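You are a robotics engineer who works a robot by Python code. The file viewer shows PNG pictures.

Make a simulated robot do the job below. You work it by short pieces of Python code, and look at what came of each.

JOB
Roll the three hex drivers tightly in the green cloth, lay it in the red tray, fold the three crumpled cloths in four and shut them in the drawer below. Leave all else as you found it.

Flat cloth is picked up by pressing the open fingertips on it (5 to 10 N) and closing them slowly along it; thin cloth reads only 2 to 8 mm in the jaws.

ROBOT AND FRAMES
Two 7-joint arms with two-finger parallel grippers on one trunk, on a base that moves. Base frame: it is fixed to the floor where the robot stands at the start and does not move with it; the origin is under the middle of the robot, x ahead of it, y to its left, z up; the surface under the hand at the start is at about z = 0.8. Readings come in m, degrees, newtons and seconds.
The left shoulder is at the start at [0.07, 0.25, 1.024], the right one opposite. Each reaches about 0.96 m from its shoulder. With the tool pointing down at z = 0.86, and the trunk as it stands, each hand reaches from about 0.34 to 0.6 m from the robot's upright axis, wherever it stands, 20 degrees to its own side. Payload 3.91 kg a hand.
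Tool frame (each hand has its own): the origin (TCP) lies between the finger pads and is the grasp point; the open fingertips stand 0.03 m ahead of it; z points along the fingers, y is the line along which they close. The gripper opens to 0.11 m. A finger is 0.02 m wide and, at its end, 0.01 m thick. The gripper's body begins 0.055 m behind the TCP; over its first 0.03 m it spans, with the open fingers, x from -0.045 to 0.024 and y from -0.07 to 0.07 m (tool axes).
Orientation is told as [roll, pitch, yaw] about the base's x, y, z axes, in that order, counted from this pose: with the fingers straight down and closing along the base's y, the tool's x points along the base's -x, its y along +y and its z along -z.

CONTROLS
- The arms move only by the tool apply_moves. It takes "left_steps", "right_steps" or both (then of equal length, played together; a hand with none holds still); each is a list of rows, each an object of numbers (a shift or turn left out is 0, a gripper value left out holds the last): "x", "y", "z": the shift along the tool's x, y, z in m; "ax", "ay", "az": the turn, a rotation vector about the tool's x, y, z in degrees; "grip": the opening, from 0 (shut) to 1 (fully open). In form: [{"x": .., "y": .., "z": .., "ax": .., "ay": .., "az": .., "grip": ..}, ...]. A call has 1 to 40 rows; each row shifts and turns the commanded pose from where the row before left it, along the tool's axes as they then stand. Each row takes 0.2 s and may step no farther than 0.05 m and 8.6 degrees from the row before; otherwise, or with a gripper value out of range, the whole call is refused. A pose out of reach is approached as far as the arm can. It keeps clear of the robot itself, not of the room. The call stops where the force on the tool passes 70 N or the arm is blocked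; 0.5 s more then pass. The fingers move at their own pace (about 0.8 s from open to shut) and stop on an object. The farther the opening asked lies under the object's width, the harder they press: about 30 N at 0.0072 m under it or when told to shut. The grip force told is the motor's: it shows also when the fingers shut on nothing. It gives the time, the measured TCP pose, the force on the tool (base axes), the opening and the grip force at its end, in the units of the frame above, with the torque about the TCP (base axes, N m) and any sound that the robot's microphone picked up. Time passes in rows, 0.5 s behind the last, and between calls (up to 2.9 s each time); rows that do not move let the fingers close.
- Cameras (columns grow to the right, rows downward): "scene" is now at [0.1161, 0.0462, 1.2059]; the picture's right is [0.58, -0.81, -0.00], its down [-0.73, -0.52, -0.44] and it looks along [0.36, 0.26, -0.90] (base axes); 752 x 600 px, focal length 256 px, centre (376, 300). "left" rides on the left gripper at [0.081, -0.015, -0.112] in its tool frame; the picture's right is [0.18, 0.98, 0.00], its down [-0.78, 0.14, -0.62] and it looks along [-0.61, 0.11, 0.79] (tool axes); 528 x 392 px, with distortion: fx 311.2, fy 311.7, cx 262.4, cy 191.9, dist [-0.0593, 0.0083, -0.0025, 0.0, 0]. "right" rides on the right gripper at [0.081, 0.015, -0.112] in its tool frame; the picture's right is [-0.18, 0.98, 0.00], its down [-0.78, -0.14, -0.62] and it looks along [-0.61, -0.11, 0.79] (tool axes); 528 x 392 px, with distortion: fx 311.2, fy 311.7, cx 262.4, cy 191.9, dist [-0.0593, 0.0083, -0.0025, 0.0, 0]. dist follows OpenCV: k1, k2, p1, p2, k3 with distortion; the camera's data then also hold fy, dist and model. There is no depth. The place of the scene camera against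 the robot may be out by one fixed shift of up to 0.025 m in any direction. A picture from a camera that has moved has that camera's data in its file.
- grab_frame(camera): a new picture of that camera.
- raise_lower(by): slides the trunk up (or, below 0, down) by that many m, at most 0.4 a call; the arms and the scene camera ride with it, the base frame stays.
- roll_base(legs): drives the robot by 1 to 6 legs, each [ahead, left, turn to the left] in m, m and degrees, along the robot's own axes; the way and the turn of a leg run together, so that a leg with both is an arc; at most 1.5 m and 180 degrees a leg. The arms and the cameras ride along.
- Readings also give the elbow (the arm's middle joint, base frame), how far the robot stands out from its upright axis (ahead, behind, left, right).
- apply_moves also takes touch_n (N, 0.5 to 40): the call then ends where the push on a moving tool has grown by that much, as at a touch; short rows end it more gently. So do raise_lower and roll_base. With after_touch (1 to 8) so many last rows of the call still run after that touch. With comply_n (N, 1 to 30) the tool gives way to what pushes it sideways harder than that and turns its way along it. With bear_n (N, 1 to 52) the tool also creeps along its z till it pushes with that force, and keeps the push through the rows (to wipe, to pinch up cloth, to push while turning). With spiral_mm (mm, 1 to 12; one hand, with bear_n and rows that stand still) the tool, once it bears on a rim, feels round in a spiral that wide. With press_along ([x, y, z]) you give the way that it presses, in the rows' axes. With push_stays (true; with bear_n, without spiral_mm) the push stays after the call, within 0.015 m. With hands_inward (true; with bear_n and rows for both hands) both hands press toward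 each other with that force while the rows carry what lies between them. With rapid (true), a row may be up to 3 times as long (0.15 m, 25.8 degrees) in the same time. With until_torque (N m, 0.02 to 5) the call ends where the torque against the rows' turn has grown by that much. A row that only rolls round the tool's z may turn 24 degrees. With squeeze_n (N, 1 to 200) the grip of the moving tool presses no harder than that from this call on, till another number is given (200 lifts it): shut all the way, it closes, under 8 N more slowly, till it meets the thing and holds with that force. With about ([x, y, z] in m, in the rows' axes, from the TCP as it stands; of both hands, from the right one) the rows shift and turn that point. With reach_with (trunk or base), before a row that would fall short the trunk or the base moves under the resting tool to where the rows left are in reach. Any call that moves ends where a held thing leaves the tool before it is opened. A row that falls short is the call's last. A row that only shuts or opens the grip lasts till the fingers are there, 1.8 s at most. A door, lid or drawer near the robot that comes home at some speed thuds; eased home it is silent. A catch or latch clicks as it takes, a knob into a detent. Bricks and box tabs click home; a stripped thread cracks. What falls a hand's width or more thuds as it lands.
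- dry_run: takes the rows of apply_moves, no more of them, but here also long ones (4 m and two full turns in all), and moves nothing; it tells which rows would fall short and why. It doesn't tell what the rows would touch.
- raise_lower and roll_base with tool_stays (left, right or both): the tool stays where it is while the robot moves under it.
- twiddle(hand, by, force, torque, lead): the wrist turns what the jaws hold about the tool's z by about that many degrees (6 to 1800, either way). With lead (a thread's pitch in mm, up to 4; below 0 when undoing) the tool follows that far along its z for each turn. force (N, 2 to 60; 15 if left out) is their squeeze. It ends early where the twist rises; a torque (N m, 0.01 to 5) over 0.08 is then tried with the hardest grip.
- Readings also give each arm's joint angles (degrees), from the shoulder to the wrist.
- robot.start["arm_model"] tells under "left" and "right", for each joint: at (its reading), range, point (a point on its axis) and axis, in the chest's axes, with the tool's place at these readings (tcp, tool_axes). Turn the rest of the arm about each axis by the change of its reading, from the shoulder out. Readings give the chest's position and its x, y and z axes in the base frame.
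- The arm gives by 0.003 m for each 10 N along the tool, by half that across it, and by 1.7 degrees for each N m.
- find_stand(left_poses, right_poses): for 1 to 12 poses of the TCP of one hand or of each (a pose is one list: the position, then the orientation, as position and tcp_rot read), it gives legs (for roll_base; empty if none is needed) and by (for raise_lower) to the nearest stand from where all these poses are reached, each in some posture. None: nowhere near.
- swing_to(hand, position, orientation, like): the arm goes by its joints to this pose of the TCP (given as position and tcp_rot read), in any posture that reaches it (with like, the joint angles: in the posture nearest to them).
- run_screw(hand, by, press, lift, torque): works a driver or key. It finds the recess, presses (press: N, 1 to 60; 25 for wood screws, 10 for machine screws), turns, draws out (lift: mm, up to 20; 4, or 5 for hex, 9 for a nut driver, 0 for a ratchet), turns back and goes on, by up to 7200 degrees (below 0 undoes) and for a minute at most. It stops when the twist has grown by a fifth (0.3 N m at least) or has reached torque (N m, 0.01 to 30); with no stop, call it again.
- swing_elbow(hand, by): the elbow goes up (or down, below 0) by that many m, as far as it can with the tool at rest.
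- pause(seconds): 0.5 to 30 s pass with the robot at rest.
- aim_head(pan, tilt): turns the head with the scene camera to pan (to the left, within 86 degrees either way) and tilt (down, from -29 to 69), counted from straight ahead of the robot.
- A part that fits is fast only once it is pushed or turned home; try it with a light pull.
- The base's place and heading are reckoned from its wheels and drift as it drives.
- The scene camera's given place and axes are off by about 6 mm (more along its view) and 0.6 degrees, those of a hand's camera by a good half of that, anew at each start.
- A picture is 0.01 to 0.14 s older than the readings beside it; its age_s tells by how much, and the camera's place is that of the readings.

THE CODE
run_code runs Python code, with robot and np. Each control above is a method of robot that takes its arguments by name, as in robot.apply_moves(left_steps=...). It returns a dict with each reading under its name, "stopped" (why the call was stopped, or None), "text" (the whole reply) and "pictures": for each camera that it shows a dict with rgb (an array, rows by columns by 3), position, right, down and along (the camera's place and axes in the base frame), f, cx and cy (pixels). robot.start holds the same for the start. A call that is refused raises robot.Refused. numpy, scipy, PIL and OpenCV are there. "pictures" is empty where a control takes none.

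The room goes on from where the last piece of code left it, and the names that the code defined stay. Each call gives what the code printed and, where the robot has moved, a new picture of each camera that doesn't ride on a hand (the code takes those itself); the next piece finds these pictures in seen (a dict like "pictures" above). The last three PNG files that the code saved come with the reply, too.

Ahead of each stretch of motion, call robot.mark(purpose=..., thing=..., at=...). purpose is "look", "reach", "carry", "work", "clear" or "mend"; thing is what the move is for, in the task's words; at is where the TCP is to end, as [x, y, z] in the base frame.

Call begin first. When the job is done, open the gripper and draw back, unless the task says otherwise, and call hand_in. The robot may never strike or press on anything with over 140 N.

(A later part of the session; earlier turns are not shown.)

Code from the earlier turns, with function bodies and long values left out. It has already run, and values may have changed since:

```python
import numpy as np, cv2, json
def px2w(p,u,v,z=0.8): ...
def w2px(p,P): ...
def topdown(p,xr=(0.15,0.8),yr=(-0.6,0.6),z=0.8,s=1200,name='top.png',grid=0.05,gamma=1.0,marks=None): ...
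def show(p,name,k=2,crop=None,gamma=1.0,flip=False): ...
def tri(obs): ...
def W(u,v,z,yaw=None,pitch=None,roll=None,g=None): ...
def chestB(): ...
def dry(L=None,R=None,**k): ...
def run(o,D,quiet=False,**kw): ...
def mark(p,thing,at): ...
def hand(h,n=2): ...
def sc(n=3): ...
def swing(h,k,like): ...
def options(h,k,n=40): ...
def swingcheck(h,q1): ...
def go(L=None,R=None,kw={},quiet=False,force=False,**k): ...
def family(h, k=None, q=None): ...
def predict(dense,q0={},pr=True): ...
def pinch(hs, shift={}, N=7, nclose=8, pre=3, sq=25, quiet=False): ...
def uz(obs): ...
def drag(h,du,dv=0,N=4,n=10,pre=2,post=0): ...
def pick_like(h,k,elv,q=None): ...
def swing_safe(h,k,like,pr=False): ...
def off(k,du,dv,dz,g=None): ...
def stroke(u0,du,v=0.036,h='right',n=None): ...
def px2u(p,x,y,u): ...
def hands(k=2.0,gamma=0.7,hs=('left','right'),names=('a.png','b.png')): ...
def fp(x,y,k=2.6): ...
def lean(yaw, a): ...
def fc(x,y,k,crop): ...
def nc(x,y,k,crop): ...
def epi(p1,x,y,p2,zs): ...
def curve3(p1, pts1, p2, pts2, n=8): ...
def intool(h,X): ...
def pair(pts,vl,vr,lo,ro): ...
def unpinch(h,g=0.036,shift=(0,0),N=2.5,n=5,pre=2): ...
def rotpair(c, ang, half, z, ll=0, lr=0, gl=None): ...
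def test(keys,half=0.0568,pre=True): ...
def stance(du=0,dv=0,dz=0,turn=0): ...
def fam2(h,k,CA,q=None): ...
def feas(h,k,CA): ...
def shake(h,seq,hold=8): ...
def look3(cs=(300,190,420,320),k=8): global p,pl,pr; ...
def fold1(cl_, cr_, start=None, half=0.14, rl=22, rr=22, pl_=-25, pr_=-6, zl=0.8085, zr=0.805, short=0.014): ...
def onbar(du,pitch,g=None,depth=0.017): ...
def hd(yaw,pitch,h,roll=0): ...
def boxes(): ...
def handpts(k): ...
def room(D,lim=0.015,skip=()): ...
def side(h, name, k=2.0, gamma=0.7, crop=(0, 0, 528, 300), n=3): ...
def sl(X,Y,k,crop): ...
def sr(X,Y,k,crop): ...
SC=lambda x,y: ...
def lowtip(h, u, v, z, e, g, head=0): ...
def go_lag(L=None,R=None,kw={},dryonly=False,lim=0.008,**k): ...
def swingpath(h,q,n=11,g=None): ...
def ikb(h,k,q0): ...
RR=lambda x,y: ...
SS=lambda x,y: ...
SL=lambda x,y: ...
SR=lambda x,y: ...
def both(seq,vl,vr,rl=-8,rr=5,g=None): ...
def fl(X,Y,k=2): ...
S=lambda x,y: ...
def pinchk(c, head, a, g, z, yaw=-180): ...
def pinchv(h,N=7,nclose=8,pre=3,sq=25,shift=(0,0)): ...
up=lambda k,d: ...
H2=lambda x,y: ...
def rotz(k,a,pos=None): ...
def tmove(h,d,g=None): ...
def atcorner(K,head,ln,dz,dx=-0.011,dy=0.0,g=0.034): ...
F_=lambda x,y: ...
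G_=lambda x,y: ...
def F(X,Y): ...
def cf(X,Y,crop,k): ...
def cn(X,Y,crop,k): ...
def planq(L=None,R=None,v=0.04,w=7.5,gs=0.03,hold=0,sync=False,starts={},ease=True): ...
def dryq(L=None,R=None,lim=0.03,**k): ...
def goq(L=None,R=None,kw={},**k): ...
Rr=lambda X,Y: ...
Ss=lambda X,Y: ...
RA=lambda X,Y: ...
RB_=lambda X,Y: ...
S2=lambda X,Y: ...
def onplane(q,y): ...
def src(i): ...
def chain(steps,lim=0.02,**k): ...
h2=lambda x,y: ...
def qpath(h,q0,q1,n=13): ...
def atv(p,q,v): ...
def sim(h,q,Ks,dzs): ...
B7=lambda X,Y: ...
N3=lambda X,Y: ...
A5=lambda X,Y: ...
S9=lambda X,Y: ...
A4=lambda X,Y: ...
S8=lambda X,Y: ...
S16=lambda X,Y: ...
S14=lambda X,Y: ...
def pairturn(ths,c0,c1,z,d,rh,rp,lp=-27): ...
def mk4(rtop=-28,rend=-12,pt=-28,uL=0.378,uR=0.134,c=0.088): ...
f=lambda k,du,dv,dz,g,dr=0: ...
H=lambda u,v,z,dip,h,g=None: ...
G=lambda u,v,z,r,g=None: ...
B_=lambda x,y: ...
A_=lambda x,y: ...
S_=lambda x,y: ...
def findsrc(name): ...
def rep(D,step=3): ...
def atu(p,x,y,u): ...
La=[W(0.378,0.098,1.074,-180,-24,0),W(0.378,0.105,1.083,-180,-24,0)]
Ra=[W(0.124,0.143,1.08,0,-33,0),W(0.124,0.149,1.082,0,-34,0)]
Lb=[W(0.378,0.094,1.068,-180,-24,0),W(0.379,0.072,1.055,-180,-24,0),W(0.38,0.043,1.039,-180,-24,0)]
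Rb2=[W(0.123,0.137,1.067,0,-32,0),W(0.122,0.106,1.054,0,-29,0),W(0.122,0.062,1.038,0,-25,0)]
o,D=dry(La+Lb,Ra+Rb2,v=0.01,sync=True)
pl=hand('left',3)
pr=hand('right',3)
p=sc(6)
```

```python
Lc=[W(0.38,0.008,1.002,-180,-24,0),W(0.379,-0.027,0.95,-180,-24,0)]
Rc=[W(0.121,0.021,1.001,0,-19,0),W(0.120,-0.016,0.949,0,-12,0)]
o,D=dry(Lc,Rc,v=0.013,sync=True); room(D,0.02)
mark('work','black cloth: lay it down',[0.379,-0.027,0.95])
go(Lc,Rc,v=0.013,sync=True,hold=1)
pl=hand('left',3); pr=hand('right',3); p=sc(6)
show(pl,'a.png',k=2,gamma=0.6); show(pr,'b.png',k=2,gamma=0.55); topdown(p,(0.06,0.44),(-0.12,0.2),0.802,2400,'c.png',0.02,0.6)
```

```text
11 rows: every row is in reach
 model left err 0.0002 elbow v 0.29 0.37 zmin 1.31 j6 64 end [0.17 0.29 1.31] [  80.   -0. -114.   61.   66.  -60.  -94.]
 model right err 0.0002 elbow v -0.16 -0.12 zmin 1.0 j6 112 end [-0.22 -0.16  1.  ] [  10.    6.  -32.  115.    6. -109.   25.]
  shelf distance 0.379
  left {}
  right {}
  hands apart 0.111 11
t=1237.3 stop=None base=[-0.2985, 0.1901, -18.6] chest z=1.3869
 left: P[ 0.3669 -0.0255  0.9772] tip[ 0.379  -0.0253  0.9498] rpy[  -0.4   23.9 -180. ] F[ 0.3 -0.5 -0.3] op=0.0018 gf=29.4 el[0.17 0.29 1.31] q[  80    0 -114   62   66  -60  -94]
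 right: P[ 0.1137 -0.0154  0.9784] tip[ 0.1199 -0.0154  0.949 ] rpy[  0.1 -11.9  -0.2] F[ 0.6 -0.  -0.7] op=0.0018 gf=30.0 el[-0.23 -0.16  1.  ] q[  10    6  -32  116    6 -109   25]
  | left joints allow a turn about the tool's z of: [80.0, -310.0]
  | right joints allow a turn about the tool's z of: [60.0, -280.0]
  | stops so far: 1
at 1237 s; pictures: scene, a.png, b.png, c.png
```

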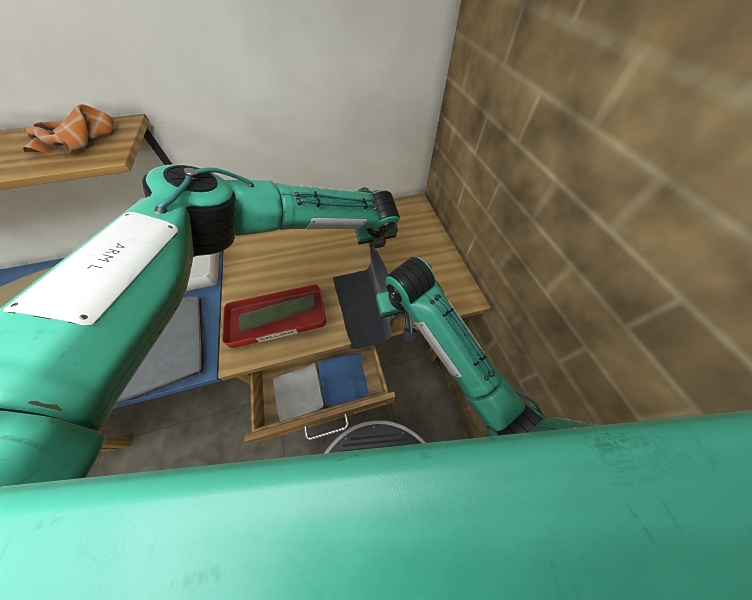

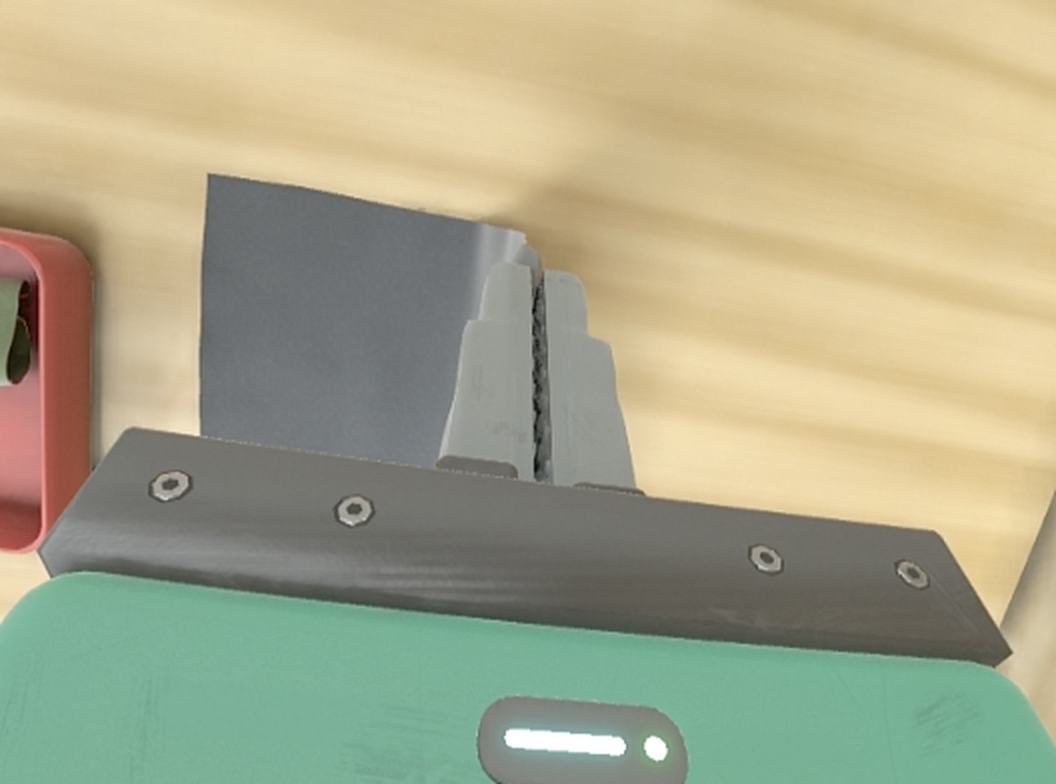

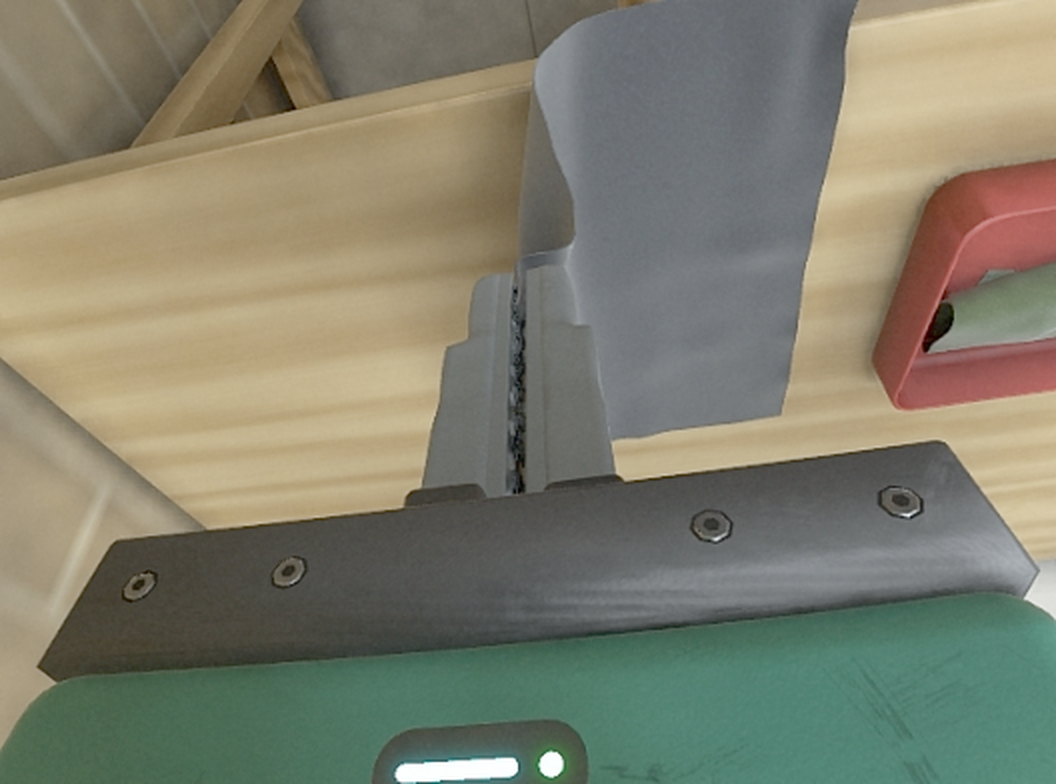

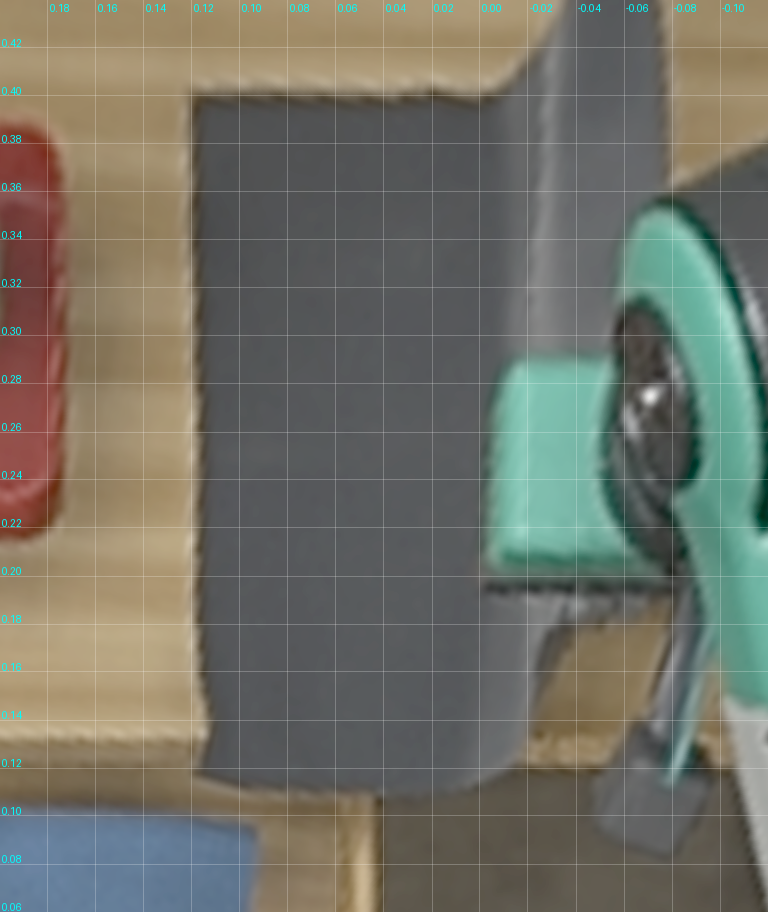

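```python
print('left cam far corner',px2w(pl,*h2(208,174),0.803).round(4),'edge',px2w(pl,*h2(201,436),0.803).round(4),'side',px2w(pl,*h2(480,224),0.803).round(4))
print('right cam far corner',px2w(pr,*h2(781,414),0.803).round(4),'edge',px2w(pr,*h2(817,205),0.803).round(4),px2w(pr,*h2(848,30),0.803).round(4),'near side',px2w(pr,*h2(620,8),0.80).round(4),'bench edge',px2w(pr,*h2(530,87),0.801).round(4),px2w(pr,*h2(860,27),0.801).round(4))
L,R,n=fold1((0.385,0.119),(0.126,0.126),half=0.144,rl=16,rr=22,pl_=-20,zl=0.812,zr=0.806,short=0.02)
L=[W(0.38,-0.025,0.937,-181,-23,0)]+L; R=[W(0.121,-0.016,0.937,-1,-12,0)]+R
print(np.round([k[:6] for k in L],3)); print(np.round([k[:6] for k in R],3))
o,D=dry(L,R,v=0.014,sync=True); room(D,0.025)
```

```text
left cam far corner [0.398  0.1189 0.803 ] edge [0.2682 0.1165 0.803 ] side [ 0.3956 -0.01    0.803 ]
right cam far corner [0.3975 0.1312 0.803 ] edge [0.2161 0.126  0.803 ] [0.1298 0.125  0.803 ] near side [0.106  0.0319 0.8   ] bench edge [ 0.1301 -0.0089  0.801 ] [0.1303 0.1308 0.801 ]
[[   0.38    -0.025    0.937 -181.     -23.       0.   ]
 [   0.381   -0.013    0.922 -181.548  -20.      -1.6  ]
 [   0.383    0.027    0.897 -181.548  -20.      -5.6  ]
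 [   0.383    0.061    0.862 -181.548  -20.     -10.4  ]
 [   0.384    0.089    0.83  -181.548  -20.     -14.4  ]
 [   0.384    0.099    0.812 -181.548  -20.     -16.   ]]
[[  0.121  -0.016   0.937  -1.    -12.      0.   ]
 [  0.122  -0.006   0.922  -1.548 -11.4    -2.2  ]
 [  0.124   0.034   0.897  -1.548  -9.9    -7.7  ]
 [  0.124   0.068   0.862  -1.548  -8.1   -14.3  ]
 [  0.125   0.096   0.83   -1.548  -6.6   -19.8  ]
 [  0.125   0.106   0.806  -1.548  -6.    -22.   ]]
17 rows: every row is in reach
 model left err 0.0001 elbow v 0.29 0.41 zmin 1.23 j6 60 end [0.16 0.41 1.23] [  68.   17. -114.   63.   64.  -31. -108.]
 model right err 0.0001 elbow v -0.16 -0.05 zmin 0.99 j6 109 end [-0.18 -0.05  1.01] [  14.  -10.  -50.   76.  -16. -102.   41.]
  shelf distance 0.353
  left {'body/tray': (0.0186, 17), 'body/roll': (0.0041, 17), 'fingers/bench': (0.0053, 17)}
  right {'fingers/bench': (0.0028, 17)}
  hands apart 0.11 17
at 1237 s; pictures: scene
```

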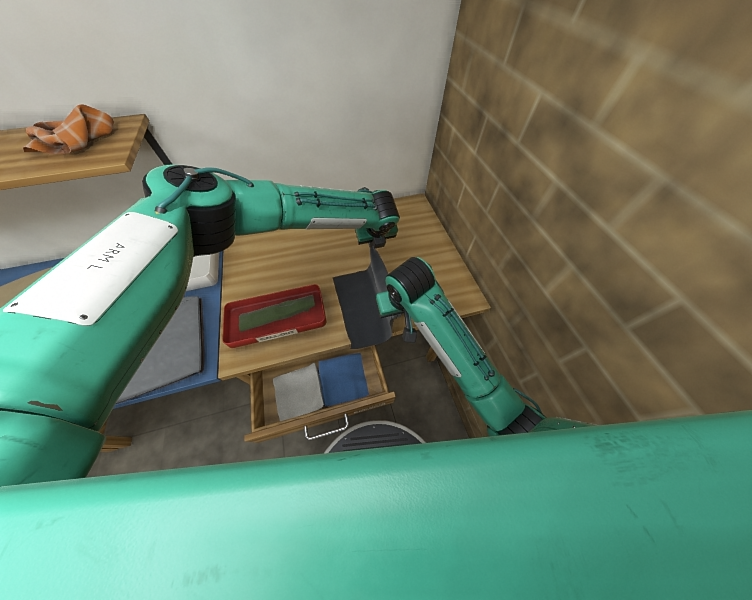

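```python
print(boxes())
for rl,pl_ in [(10,-15),(8,-18),(12,-12)]:
    L,R,n=fold1((0.386,0.121),(0.124,0.124),half=0.144,rl=rl,rr=22,pl_=pl_,zl=0.812,zr=0.806,short=0.02)
    L=[W(0.38,-0.025,0.937,-181,-22,0)]+L; R=[W(0.121,-0.016,0.937,-1,-12,0)]+R
    kl=np.array(L[-1][:6]); kr=np.array(R[-1][:6])
    L2=[f(kl,0,0.001,0,0.012),f(kl,-0.001,0.008,0.001,0.02,2),f(kl,-0.001,0.02,0.005,0.022,5),f(kl,-0.003,0.023,0.045,0.03,7)]
    R2=[f(kr,0,0.001,0,0.012),f(kr,-0.001,0.009,0.001,0.02),f(kr,-0.002,0.024,0.004,0.022),f(kr,-0.015,0.028,0.04,0.03)]
    chain([('fold',L,R),('rel',L2,R2)],v=0.014,sync=True,lim=0.025)
```

```text
{'drawer front': ([-0.056, 0.024, 0.673], [-0.026000000000000002, 0.45, 0.773]), 'drawer right': ([-0.056, 0.041, 0.675], [0.304, 0.054, 0.765]), 'drawer left': ([-0.056, 0.424, 0.675], [0.304, 0.437, 0.765]), 'drawer floor': ([-0.056, 0.041, 0.675], [0.304, 0.437, 0.69]), 'bench': ([0.131, -0.37, 0.772], [0.77, 0.51, 0.801]), 'tray': ([0.21, 0.176, 0.8], [0.37, 0.485, 0.837]), 'roll': ([0.255, 0.195, 0.8], [0.335, 0.44, 0.862])}
== fold 17
 model left err 0.0002 elbow v 0.28 0.39 zmin 1.23 j6 60 end [0.16 0.39 1.23] [  67.   15. -112.   58.   72.  -40. -114.]
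 model right err 0.0001 elbow v -0.16 -0.06 zmin 1.0 j6 109 end [-0.18 -0.06  1.01] [  14.  -10.  -51.   77.  -16. -103.   40.]
  shelf distance 0.358
  left {'body/roll': (0.0124, 17), 'fingers/bench': (0.0069, 17)}
  right {'fingers/bench': (0.0027, 17)}
  hands apart 0.111 0
== rel 7
 model left err 0.0002 elbow v 0.39 0.41 zmin 1.23 j6 49 end [0.17 0.41 1.27] [  73.   17. -114.   66.   70.  -49. -107.]
 model right err 0.0002 elbow v -0.06 -0.04 zmin 1.01 j6 109 end [-0.18 -0.04  1.01] [  13.  -12.  -52.   81.  -17. -109.   40.]
  shelf distance 0.345
  left {'body/roll': (0.0117, 1), 'fingers/bench': (0.006, 1)}
  right {'fingers/bench': (0.0002, 2)}
  hands apart 0.133 1
== fold 17
 model left err 0.0002 elbow v 0.28 0.39 zmin 1.24 j6 60 end [0.16 0.39 1.24] [  68.   14. -114.   60.   66.  -40. -107.]
 model right err 0.0001 elbow v -0.16 -0.06 zmin 1.0 j6 109 end [-0.18 -0.06  1.01] [  14.  -10.  -51.   77.  -16. -103.   40.]
  shelf distance 0.361
  left {'body/roll': (0.0142, 17), 'fingers/bench': (0.0067, 17)}
  right {'fingers/bench': (0.0027, 17)}
  hands apart 0.111 0
== rel 7
 model left err 0.0002 elbow v 0.39 0.4 zmin 1.24 j6 50 end [0.17 0.4  1.27] [  74.   16. -116.   67.   65.  -50. -102.]
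 model right err 0.0002 elbow v -0.06 -0.04 zmin 1.01 j6 109 end [-0.18 -0.04  1.01] [  13.  -12.  -52.   81.  -17. -109.   40.]
  shelf distance 0.349
  left {'body/roll': (0.013, 2), 'fingers/bench': (0.006, 1)}
  right {'fingers/bench': (0.0002, 2)}
  hands apart 0.122 1
== fold 17
 model left err 0.0002 elbow v 0.28 0.4 zmin 1.22 j6 60 end [0.16 0.4  1.22] [  66.   15. -108.   56.   78.  -41. -121.]
 model right err 0.0001 elbow v -0.16 -0.06 zmin 1.0 j6 109 end [-0.18 -0.06  1.01] [  14.  -10.  -51.   77.  -16. -103.   40.]
  shelf distance 0.356
  left {'body/roll': (0.0107, 17), 'fingers/bench': (0.0071, 17)}
  right {'fingers/bench': (0.0027, 17)}
  hands apart 0.111 0
== rel 7
 model left err 0.0002 elbow v 0.4 0.41 zmin 1.22 j6 49 end [0.17 0.41 1.26] [  72.   18. -111.   65.   74.  -49. -113.]
 model right err 0.0002 elbow v -0.06 -0.04 zmin 1.01 j6 109 end [-0.18 -0.04  1.01] [  13.  -12.  -52.   81.  -17. -109.   40.]
  shelf distance 0.342
  left {'body/roll': (0.0101, 1), 'fingers/bench': (0.006, 1), 'fingers/tray': (0.0245, 4)}
  right {'fingers/bench': (0.0002, 2)}
  hands apart 0.145 1
at 1237 s; pictures: none, as the robot has not moved
```

```python
L,R,n=fold1((0.386,0.121),(0.124,0.124),half=0.144,rl=10,rr=22,pl_=-17,zl=0.812,zr=0.807,short=0.02)
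L=[W(0.38,-0.026,0.937,-181,-22,0)]+L; R=[W(0.121,-0.017,0.937,-1,-12,0)]+R
mark('work','black cloth: first fold',[0.386,0.101,0.812])
go(L[:4],R[:4],v=0.014,sync=True,hold=1)
pl=hand('left',3); pr=hand('right',3); p=sc(6)
show(pl,'a.png',k=2,gamma=0.6); show(pr,'b.png',k=2,gamma=0.55); topdown(p,(0.06,0.44),(-0.12,0.2),0.804,2400,'c.png',0.02,0.6)
```

```text
t=1240.8 stop=None base=[-0.2985, 0.1901, -18.6] chest z=1.3865
 left: P[0.3768 0.0657 0.8901] tip[0.3854 0.0624 0.8615] rpy[  6.1  16.8 179.5] F[ 0.7 -0.1  0. ] op=0.0018 gf=29.8 el[0.17 0.37 1.26] q[  73   11 -113   62   69  -48 -105]
 right: P[0.1186 0.0738 0.8902] tip[0.1226 0.0663 0.8614] rpy[-14.4  -8.1  -0.5] F[ 0.7  0.1 -0.5] op=0.0018 gf=29.7 el[-0.2 -0.1  1. ] q[  12   -3  -47   94  -10 -107   35]
  | left joints allow a turn about the tool's z of: [70.0, -320.0]
  | right joints allow a turn about the tool's z of: [30.0, -270.0]
  | stops so far: 1
at 1241 s; pictures: scene, a.png, b.png, c.png
```

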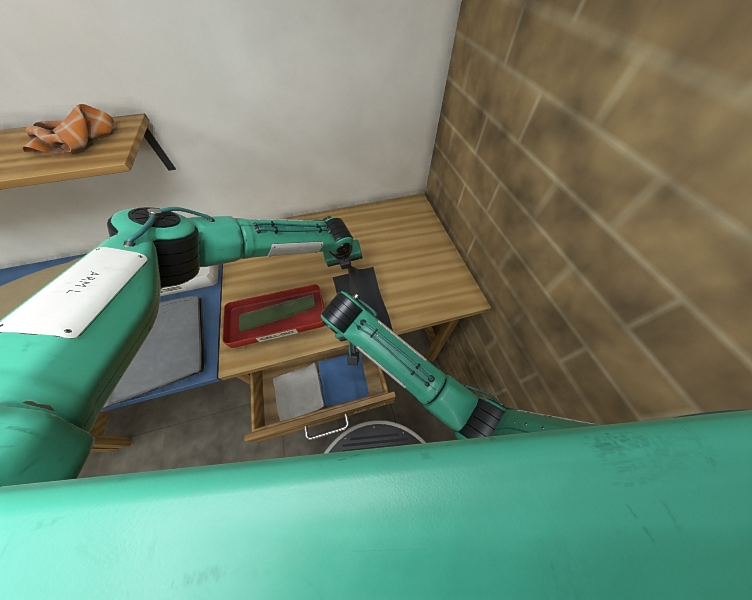

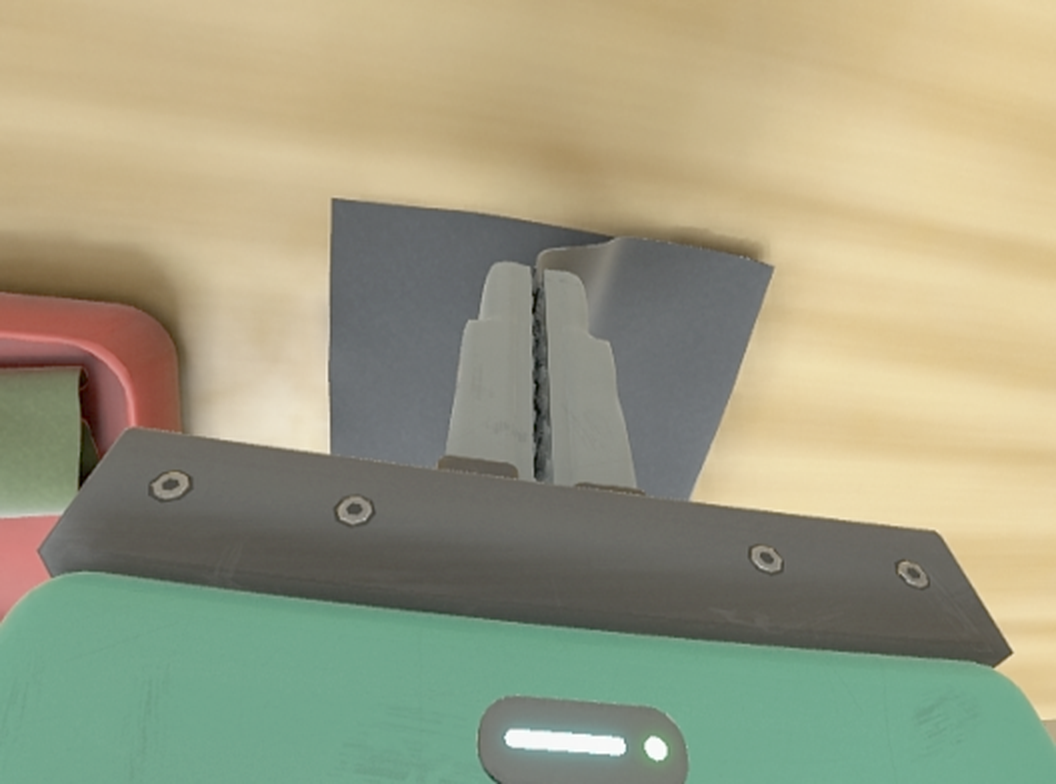

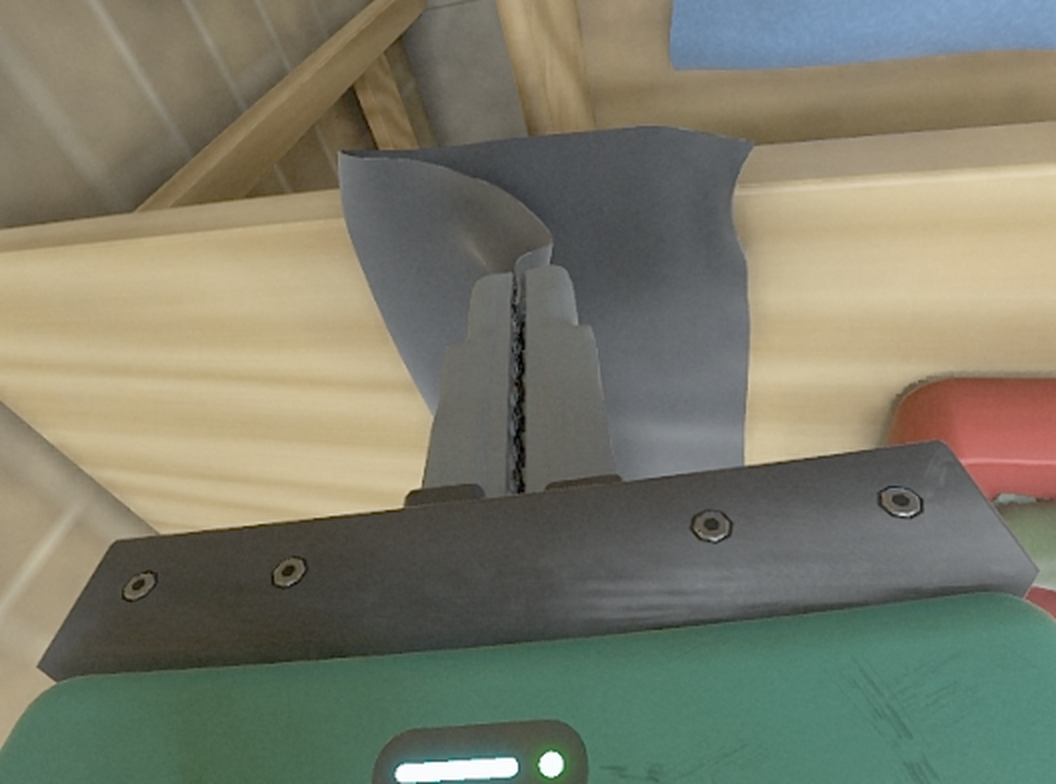

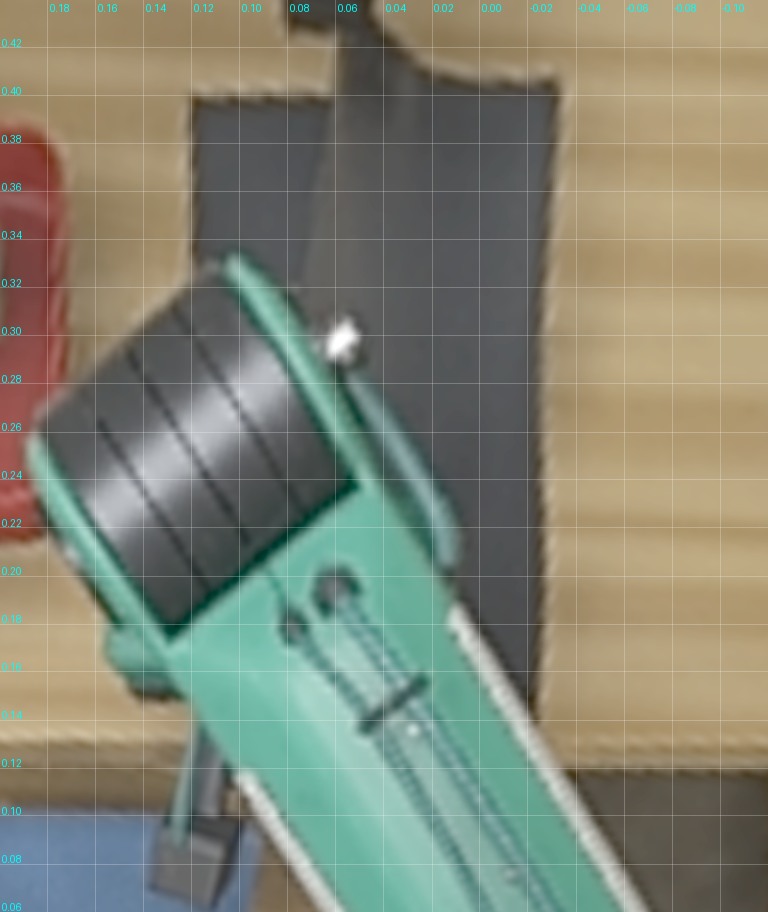

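```python
print('left: corner',px2w(pl,*h2(332,198),0.803).round(4),'tube',px2w(pl,*h2(773,266),0.808).round(4),px2w(pl,*h2(691,498),0.808).round(4))
print('right: corner',px2w(pr,*h2(754,143),0.795).round(4),px2w(pr,*h2(754,143),0.785).round(4),'edge',px2w(pr,*h2(747,270),0.803).round(4),'tube',px2w(pr,*h2(339,152),0.803).round(4),px2w(pr,*h2(432,410),0.808).round(4),'side',px2w(pr,*h2(640,126),0.80).round(4))
```

```text
left: corner [0.398  0.1198 0.803 ] tube [ 0.3929 -0.0379  0.808 ] [ 0.2931 -0.0294  0.808 ]
right: corner [0.1184 0.1255 0.795 ] [0.1235 0.1259 0.785 ] edge [0.1597 0.1242 0.803 ] tube [ 0.1023 -0.0084  0.803 ] [ 0.2318 -0.0178  0.808 ] side [0.107  0.0927 0.8   ]
at 1241 s; pictures: none, as the robot has not moved
```

```python
La=[W(0.384,0.059,0.883,-180.5,-17,-6),W(0.383,0.065,0.897,-180.5,-17,-7)]
Ra=[W(0.124,0.064,0.872,-0.5,-8,-15),W(0.124,0.065,0.88,-0.5,-8,-16)]
mark('work','black cloth: first fold',[0.383,0.065,0.897])
go(La,Ra,v=0.009,sync=True,hold=1)
pl=hand('left',3); pr=hand('right',3); p=sc(6)
show(pl,'a.png',k=2,gamma=0.6); show(pr,'b.png',k=2,gamma=0.55); topdown(p,(0.06,0.44),(-0.12,0.2),0.804,2400,'c.png',0.02,0.6)
```

```text
t=1242.7 stop=None base=[-0.2985, 0.1901, -18.6] chest z=1.3865
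 left: P[0.3737 0.0684 0.9254] tip[0.3826 0.0646 0.897 ] rpy[  7.   17.5 179.4] F[ 0.3 -0.6 -0.4] op=0.0018 gf=30.2 el[0.18 0.39 1.29] q[  76   14 -113   69   68  -49 -103]
 right: P[0.1203 0.073  0.9087] tip[0.1242 0.0648 0.8801] rpy[-15.7  -8.   -0.7] F[ 0.5  0.1 -0.4] op=0.0018 gf=29.7 el[-0.19 -0.1   1.  ] q[  13   -3  -47   96  -11 -110   34]
  | left joints allow a turn about the tool's z of: [70.0, -320.0]
  | right joints allow a turn about the tool's z of: [30.0, -270.0]
  | stops so far: 1
at 1243 s; pictures: scene, a.png, b.png, c.png
```

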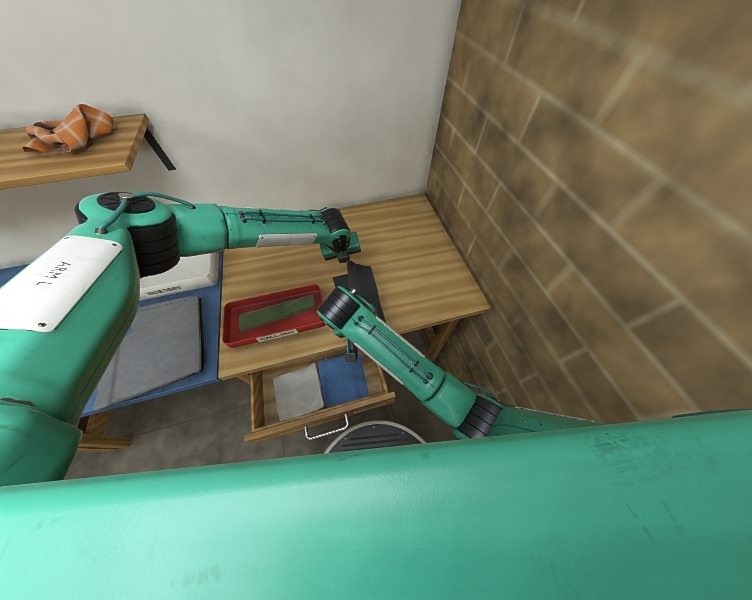

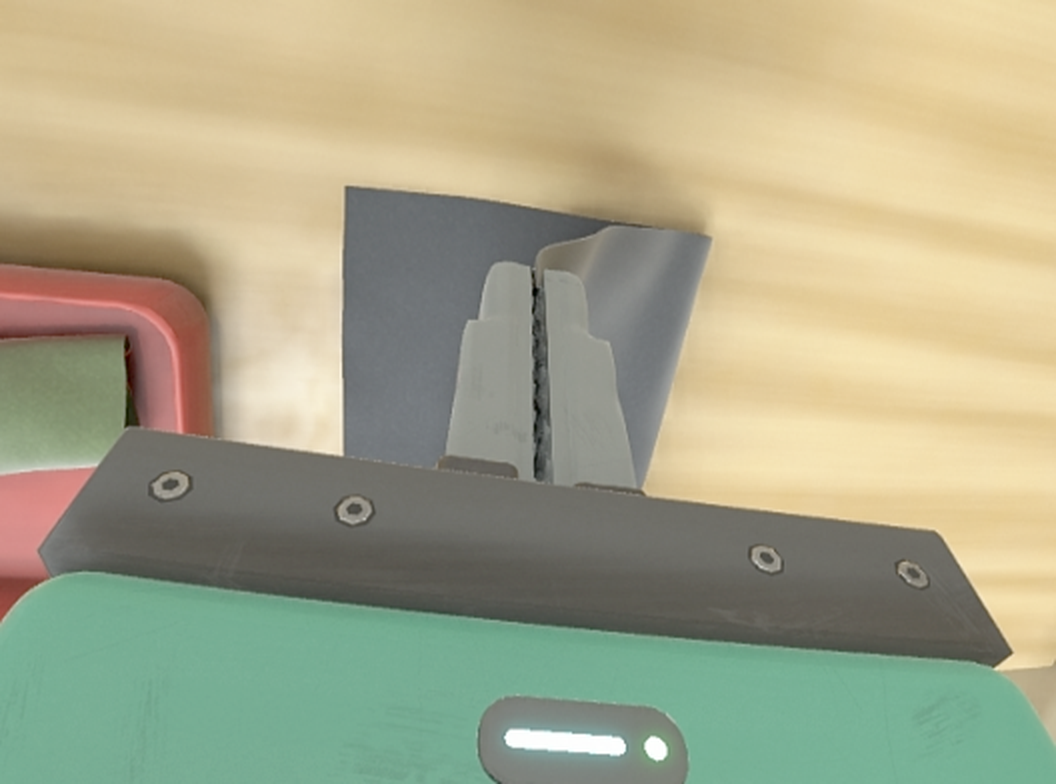

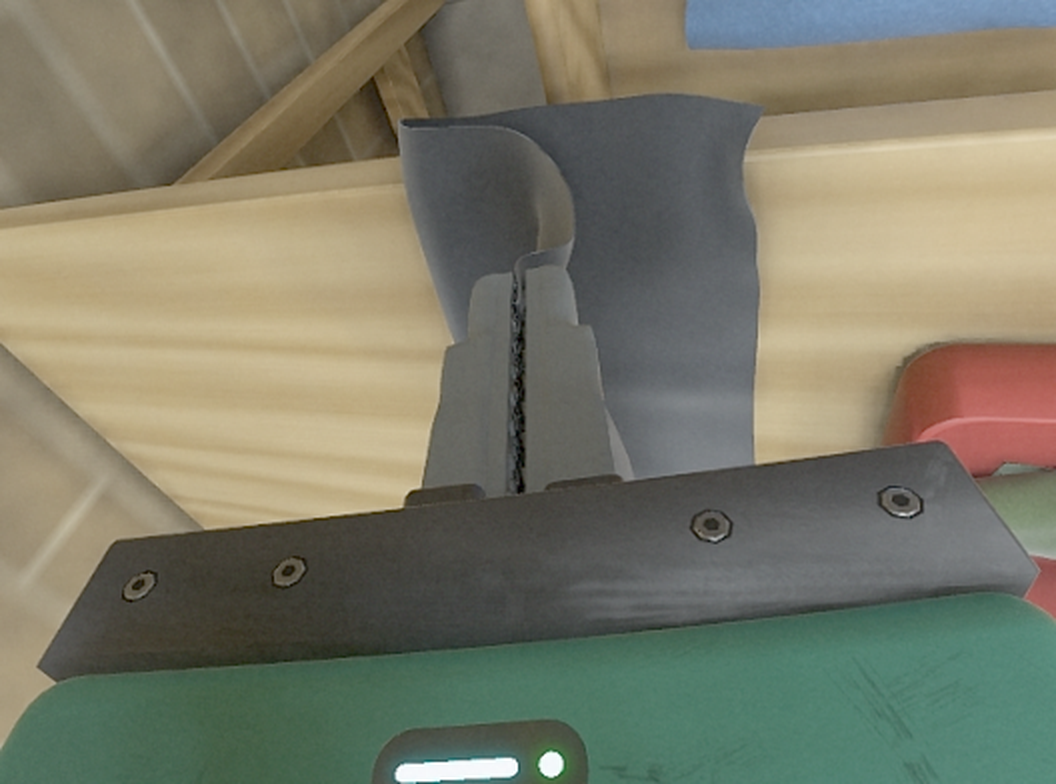

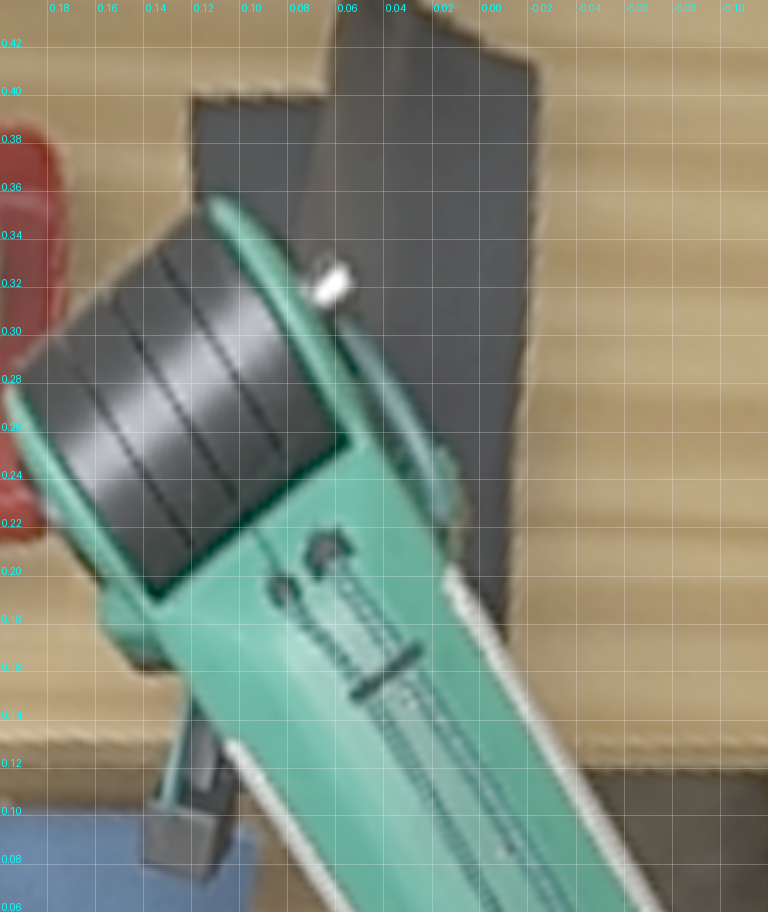

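```python
def td(X,Y,ur=(0.06,0.44),vr=(-0.12,0.2),s=2400,z=0.804): return np.array([ur[1]-Y/s,vr[1]-X/s,z])
a=w2px(p,td(538,67)); print(tri([(pl,*h2(712,237)),(p,*a)]))
print('left corner',px2w(pl,*h2(345,186),0.803).round(4))
print('right: corner',px2w(pr,*h2(762,107),0.793).round(4),'edge',px2w(pr,*h2(759,290),0.803).round(4),'tube',px2w(pr,*h2(399,123),0.803).round(4),px2w(pr,*h2(399,123),0.812).round(4),px2w(pr,*h2(453,342),0.812).round(4))
```

```text
(array([ 0.39598684, -0.02017248,  0.82436281]), [array([-0.,  0.]), array([ 0., -0.])])
left corner [0.3977 0.1204 0.803 ]
right: corner [0.1178 0.1251 0.793 ] edge [0.1841 0.1259 0.803 ] tube [0.1043 0.0032 0.803 ] [0.1007 0.0085 0.812 ] [ 0.2029 -0.0055  0.812 ]
at 1243 s; pictures: none, as the robot has not moved
```

```python
pts=[(517,268),(521,257),(535,253),(555,251),(572,243),(575,210),(565,180),(540,148),(505,129),(460,127),(410,128),(399,123)]
for u0,u1 in [(0.114,0.104),(0.116,0.110),(0.114,0.1)]:
    X=np.array([atu(pr,*h2(*xy),u0+(u1-u0)*i/(len(pts)-1)) for i,xy in enumerate(pts)])
    print(X[:,1:].round(3).tolist(), np.linalg.norm(np.diff(X,axis=0),axis=1).sum().round(4))
print(intool('right',atu(pr,*h2(517,268),0.114)))
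ptsl=[(539,268),(541,255),(560,247),(590,238),(610,226),(660,230),(712,237)]
X=np.array([atu(pl,*h2(*xy),0.392+0.004*i/6) for i,xy in enumerate(ptsl)]); print(X[:,1:].round(3).tolist(), np.linalg.norm(np.diff(X,axis=0),axis=1).sum().round(4), pl['position'])
show(pr,'b.png',k=5,gamma=0.5,crop=(180,35,400,200))
```

```text
[[0.065, 0.879], [0.066, 0.875], [0.07, 0.875], [0.075, 0.876], [0.08, 0.874], [0.078, 0.861], [0.072, 0.846], [0.061, 0.827], [0.046, 0.813], [0.029, 0.81], [0.009, 0.807], [0.004, 0.804]] 0.1337
[[0.064, 0.876], [0.064, 0.872], [0.068, 0.871], [0.074, 0.872], [0.078, 0.869], [0.076, 0.855], [0.07, 0.839], [0.058, 0.818], [0.041, 0.802], [0.023, 0.797], [0.001, 0.794], [-0.005, 0.789]] 0.1461
[[0.065, 0.879], [0.066, 0.876], [0.07, 0.876], [0.076, 0.878], [0.08, 0.876], [0.079, 0.864], [0.074, 0.85], [0.063, 0.833], [0.049, 0.82], [0.033, 0.817], [0.014, 0.816], [0.01, 0.814]] 0.1255
[ 0.01033905  0.0004688  -0.00017308]
[[0.065, 0.907], [0.061, 0.891], [0.053, 0.877], [0.038, 0.854], [0.018, 0.814], [-0.003, 0.814], [-0.02, 0.824]] 0.1466 [0.41779674 0.09657729 1.0542    ]
at 1243 s; pictures: b.png
```

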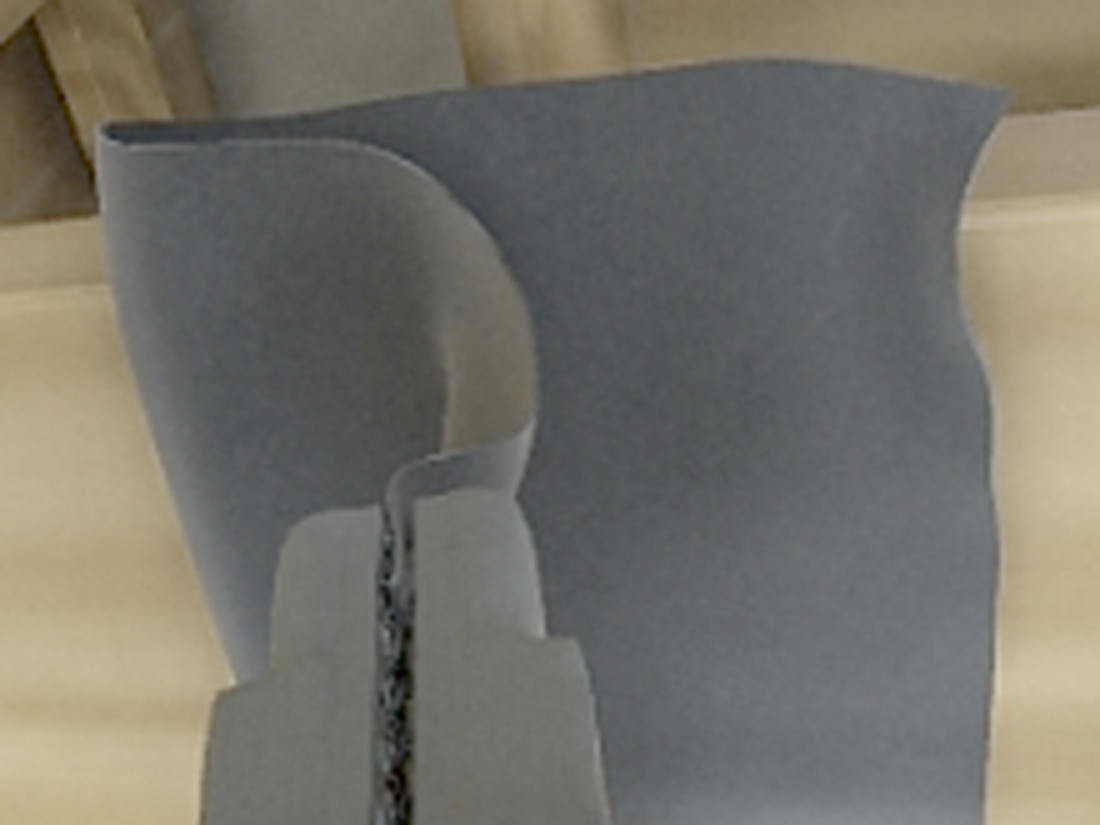

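```python
La=[W(0.382,0.045,0.912,-180,-18,-4),W(0.381,0.018,0.924,-180,-19,-1),W(0.381,0.008,0.924,-180,-19,0),W(0.381,0.018,0.918,-180,-19,-2)]
Ra=[W(0.122,0.04,0.902,0,-6,-12),W(0.121,0.0,0.92,0,-6,-6),W(0.121,-0.022,0.913,0,-5,-5),W(0.121,-0.013,0.898,0,-3,-8)]
o,D=dry(La,Ra,v=0.013,sync=True); room(D,0.02); print(np.linalg.norm(D['left'][:,:3]-D['right'][:,:3],axis=1).round(3))
```

```text
12 rows: every row is in reach
 model left err 0.0002 elbow v 0.31 0.38 zmin 1.29 j6 58 end [0.18 0.33 1.29] [  78.    6. -113.   63.   69.  -56. -100.]
 model right err 0.0002 elbow v -0.15 -0.1 zmin 1.0 j6 113 end [-0.2  -0.15  1.  ] [  12.    3.  -36.  104.    1. -112.   25.]
  shelf distance 0.356
  left {}
  right {}
  hands apart 0.102 12
[0.259 0.259 0.26  0.26  0.26  0.26  0.26  0.26  0.261 0.262 0.262 0.262
 0.263]
at 1243 s; pictures: scene
```

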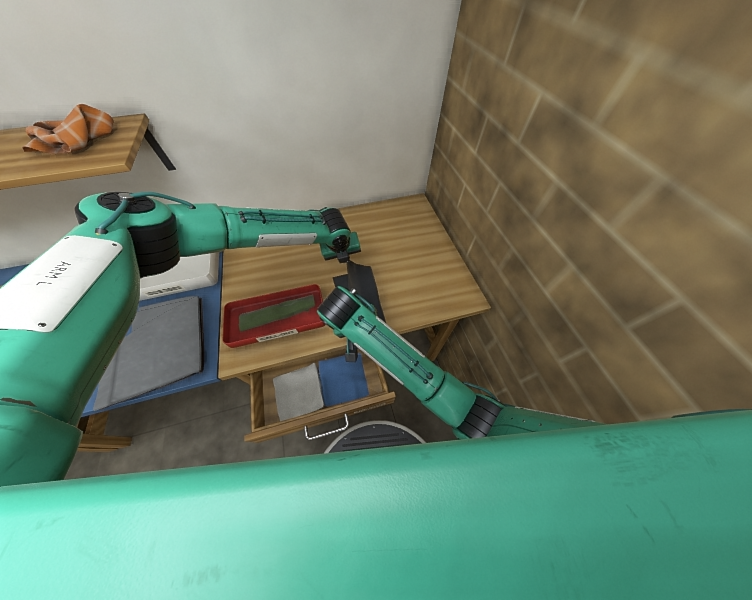

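```python
La=[W(0.382,0.045,0.912,-180,-18,-4),W(0.380,0.018,0.924,-180,-19,-1),W(0.379,0.008,0.924,-180,-19,0),W(0.379,0.018,0.918,-180,-19,-2)]
mark('mend','black cloth: even the first fold',[0.121,-0.013,0.898])
go(La,Ra,v=0.013,sync=True,hold=1)
pl=hand('left',3); pr=hand('right',3); p=sc(6)
show(pl,'a.png',k=2,gamma=0.6); show(pr,'b.png',k=2,gamma=0.55); topdown(p,(0.06,0.44),(-0.12,0.2),0.804,2400,'c.png',0.02,0.6)
```

```text
t=1245.6 stop=None base=[-0.2985, 0.1901, -18.6] chest z=1.3865
 left: P[0.3687 0.0183 0.9466] tip[0.3783 0.0173 0.9182] rpy[  1.8  18.7 179.7] F[ 0.1 -0.2 -0.3] op=0.0018 gf=30.2 el[0.18 0.33 1.3 ] q[  78    6 -113   64   69  -56  -99]
 right: P[ 0.1194 -0.009   0.9282] tip[ 0.121  -0.0132  0.8985] rpy[-8.2 -3.   0.3] F[ 0.1  0.1 -0.3] op=0.0018 gf=29.5 el[-0.21 -0.14  1.  ] q[  12    4  -36  104    1 -112   25]
  | left joints allow a turn about the tool's z of: [70.0, -310.0]
  | right joints allow a turn about the tool's z of: [60.0, -250.0]
  | stops so far: 1
at 1246 s; pictures: scene, a.png, b.png, c.png
```

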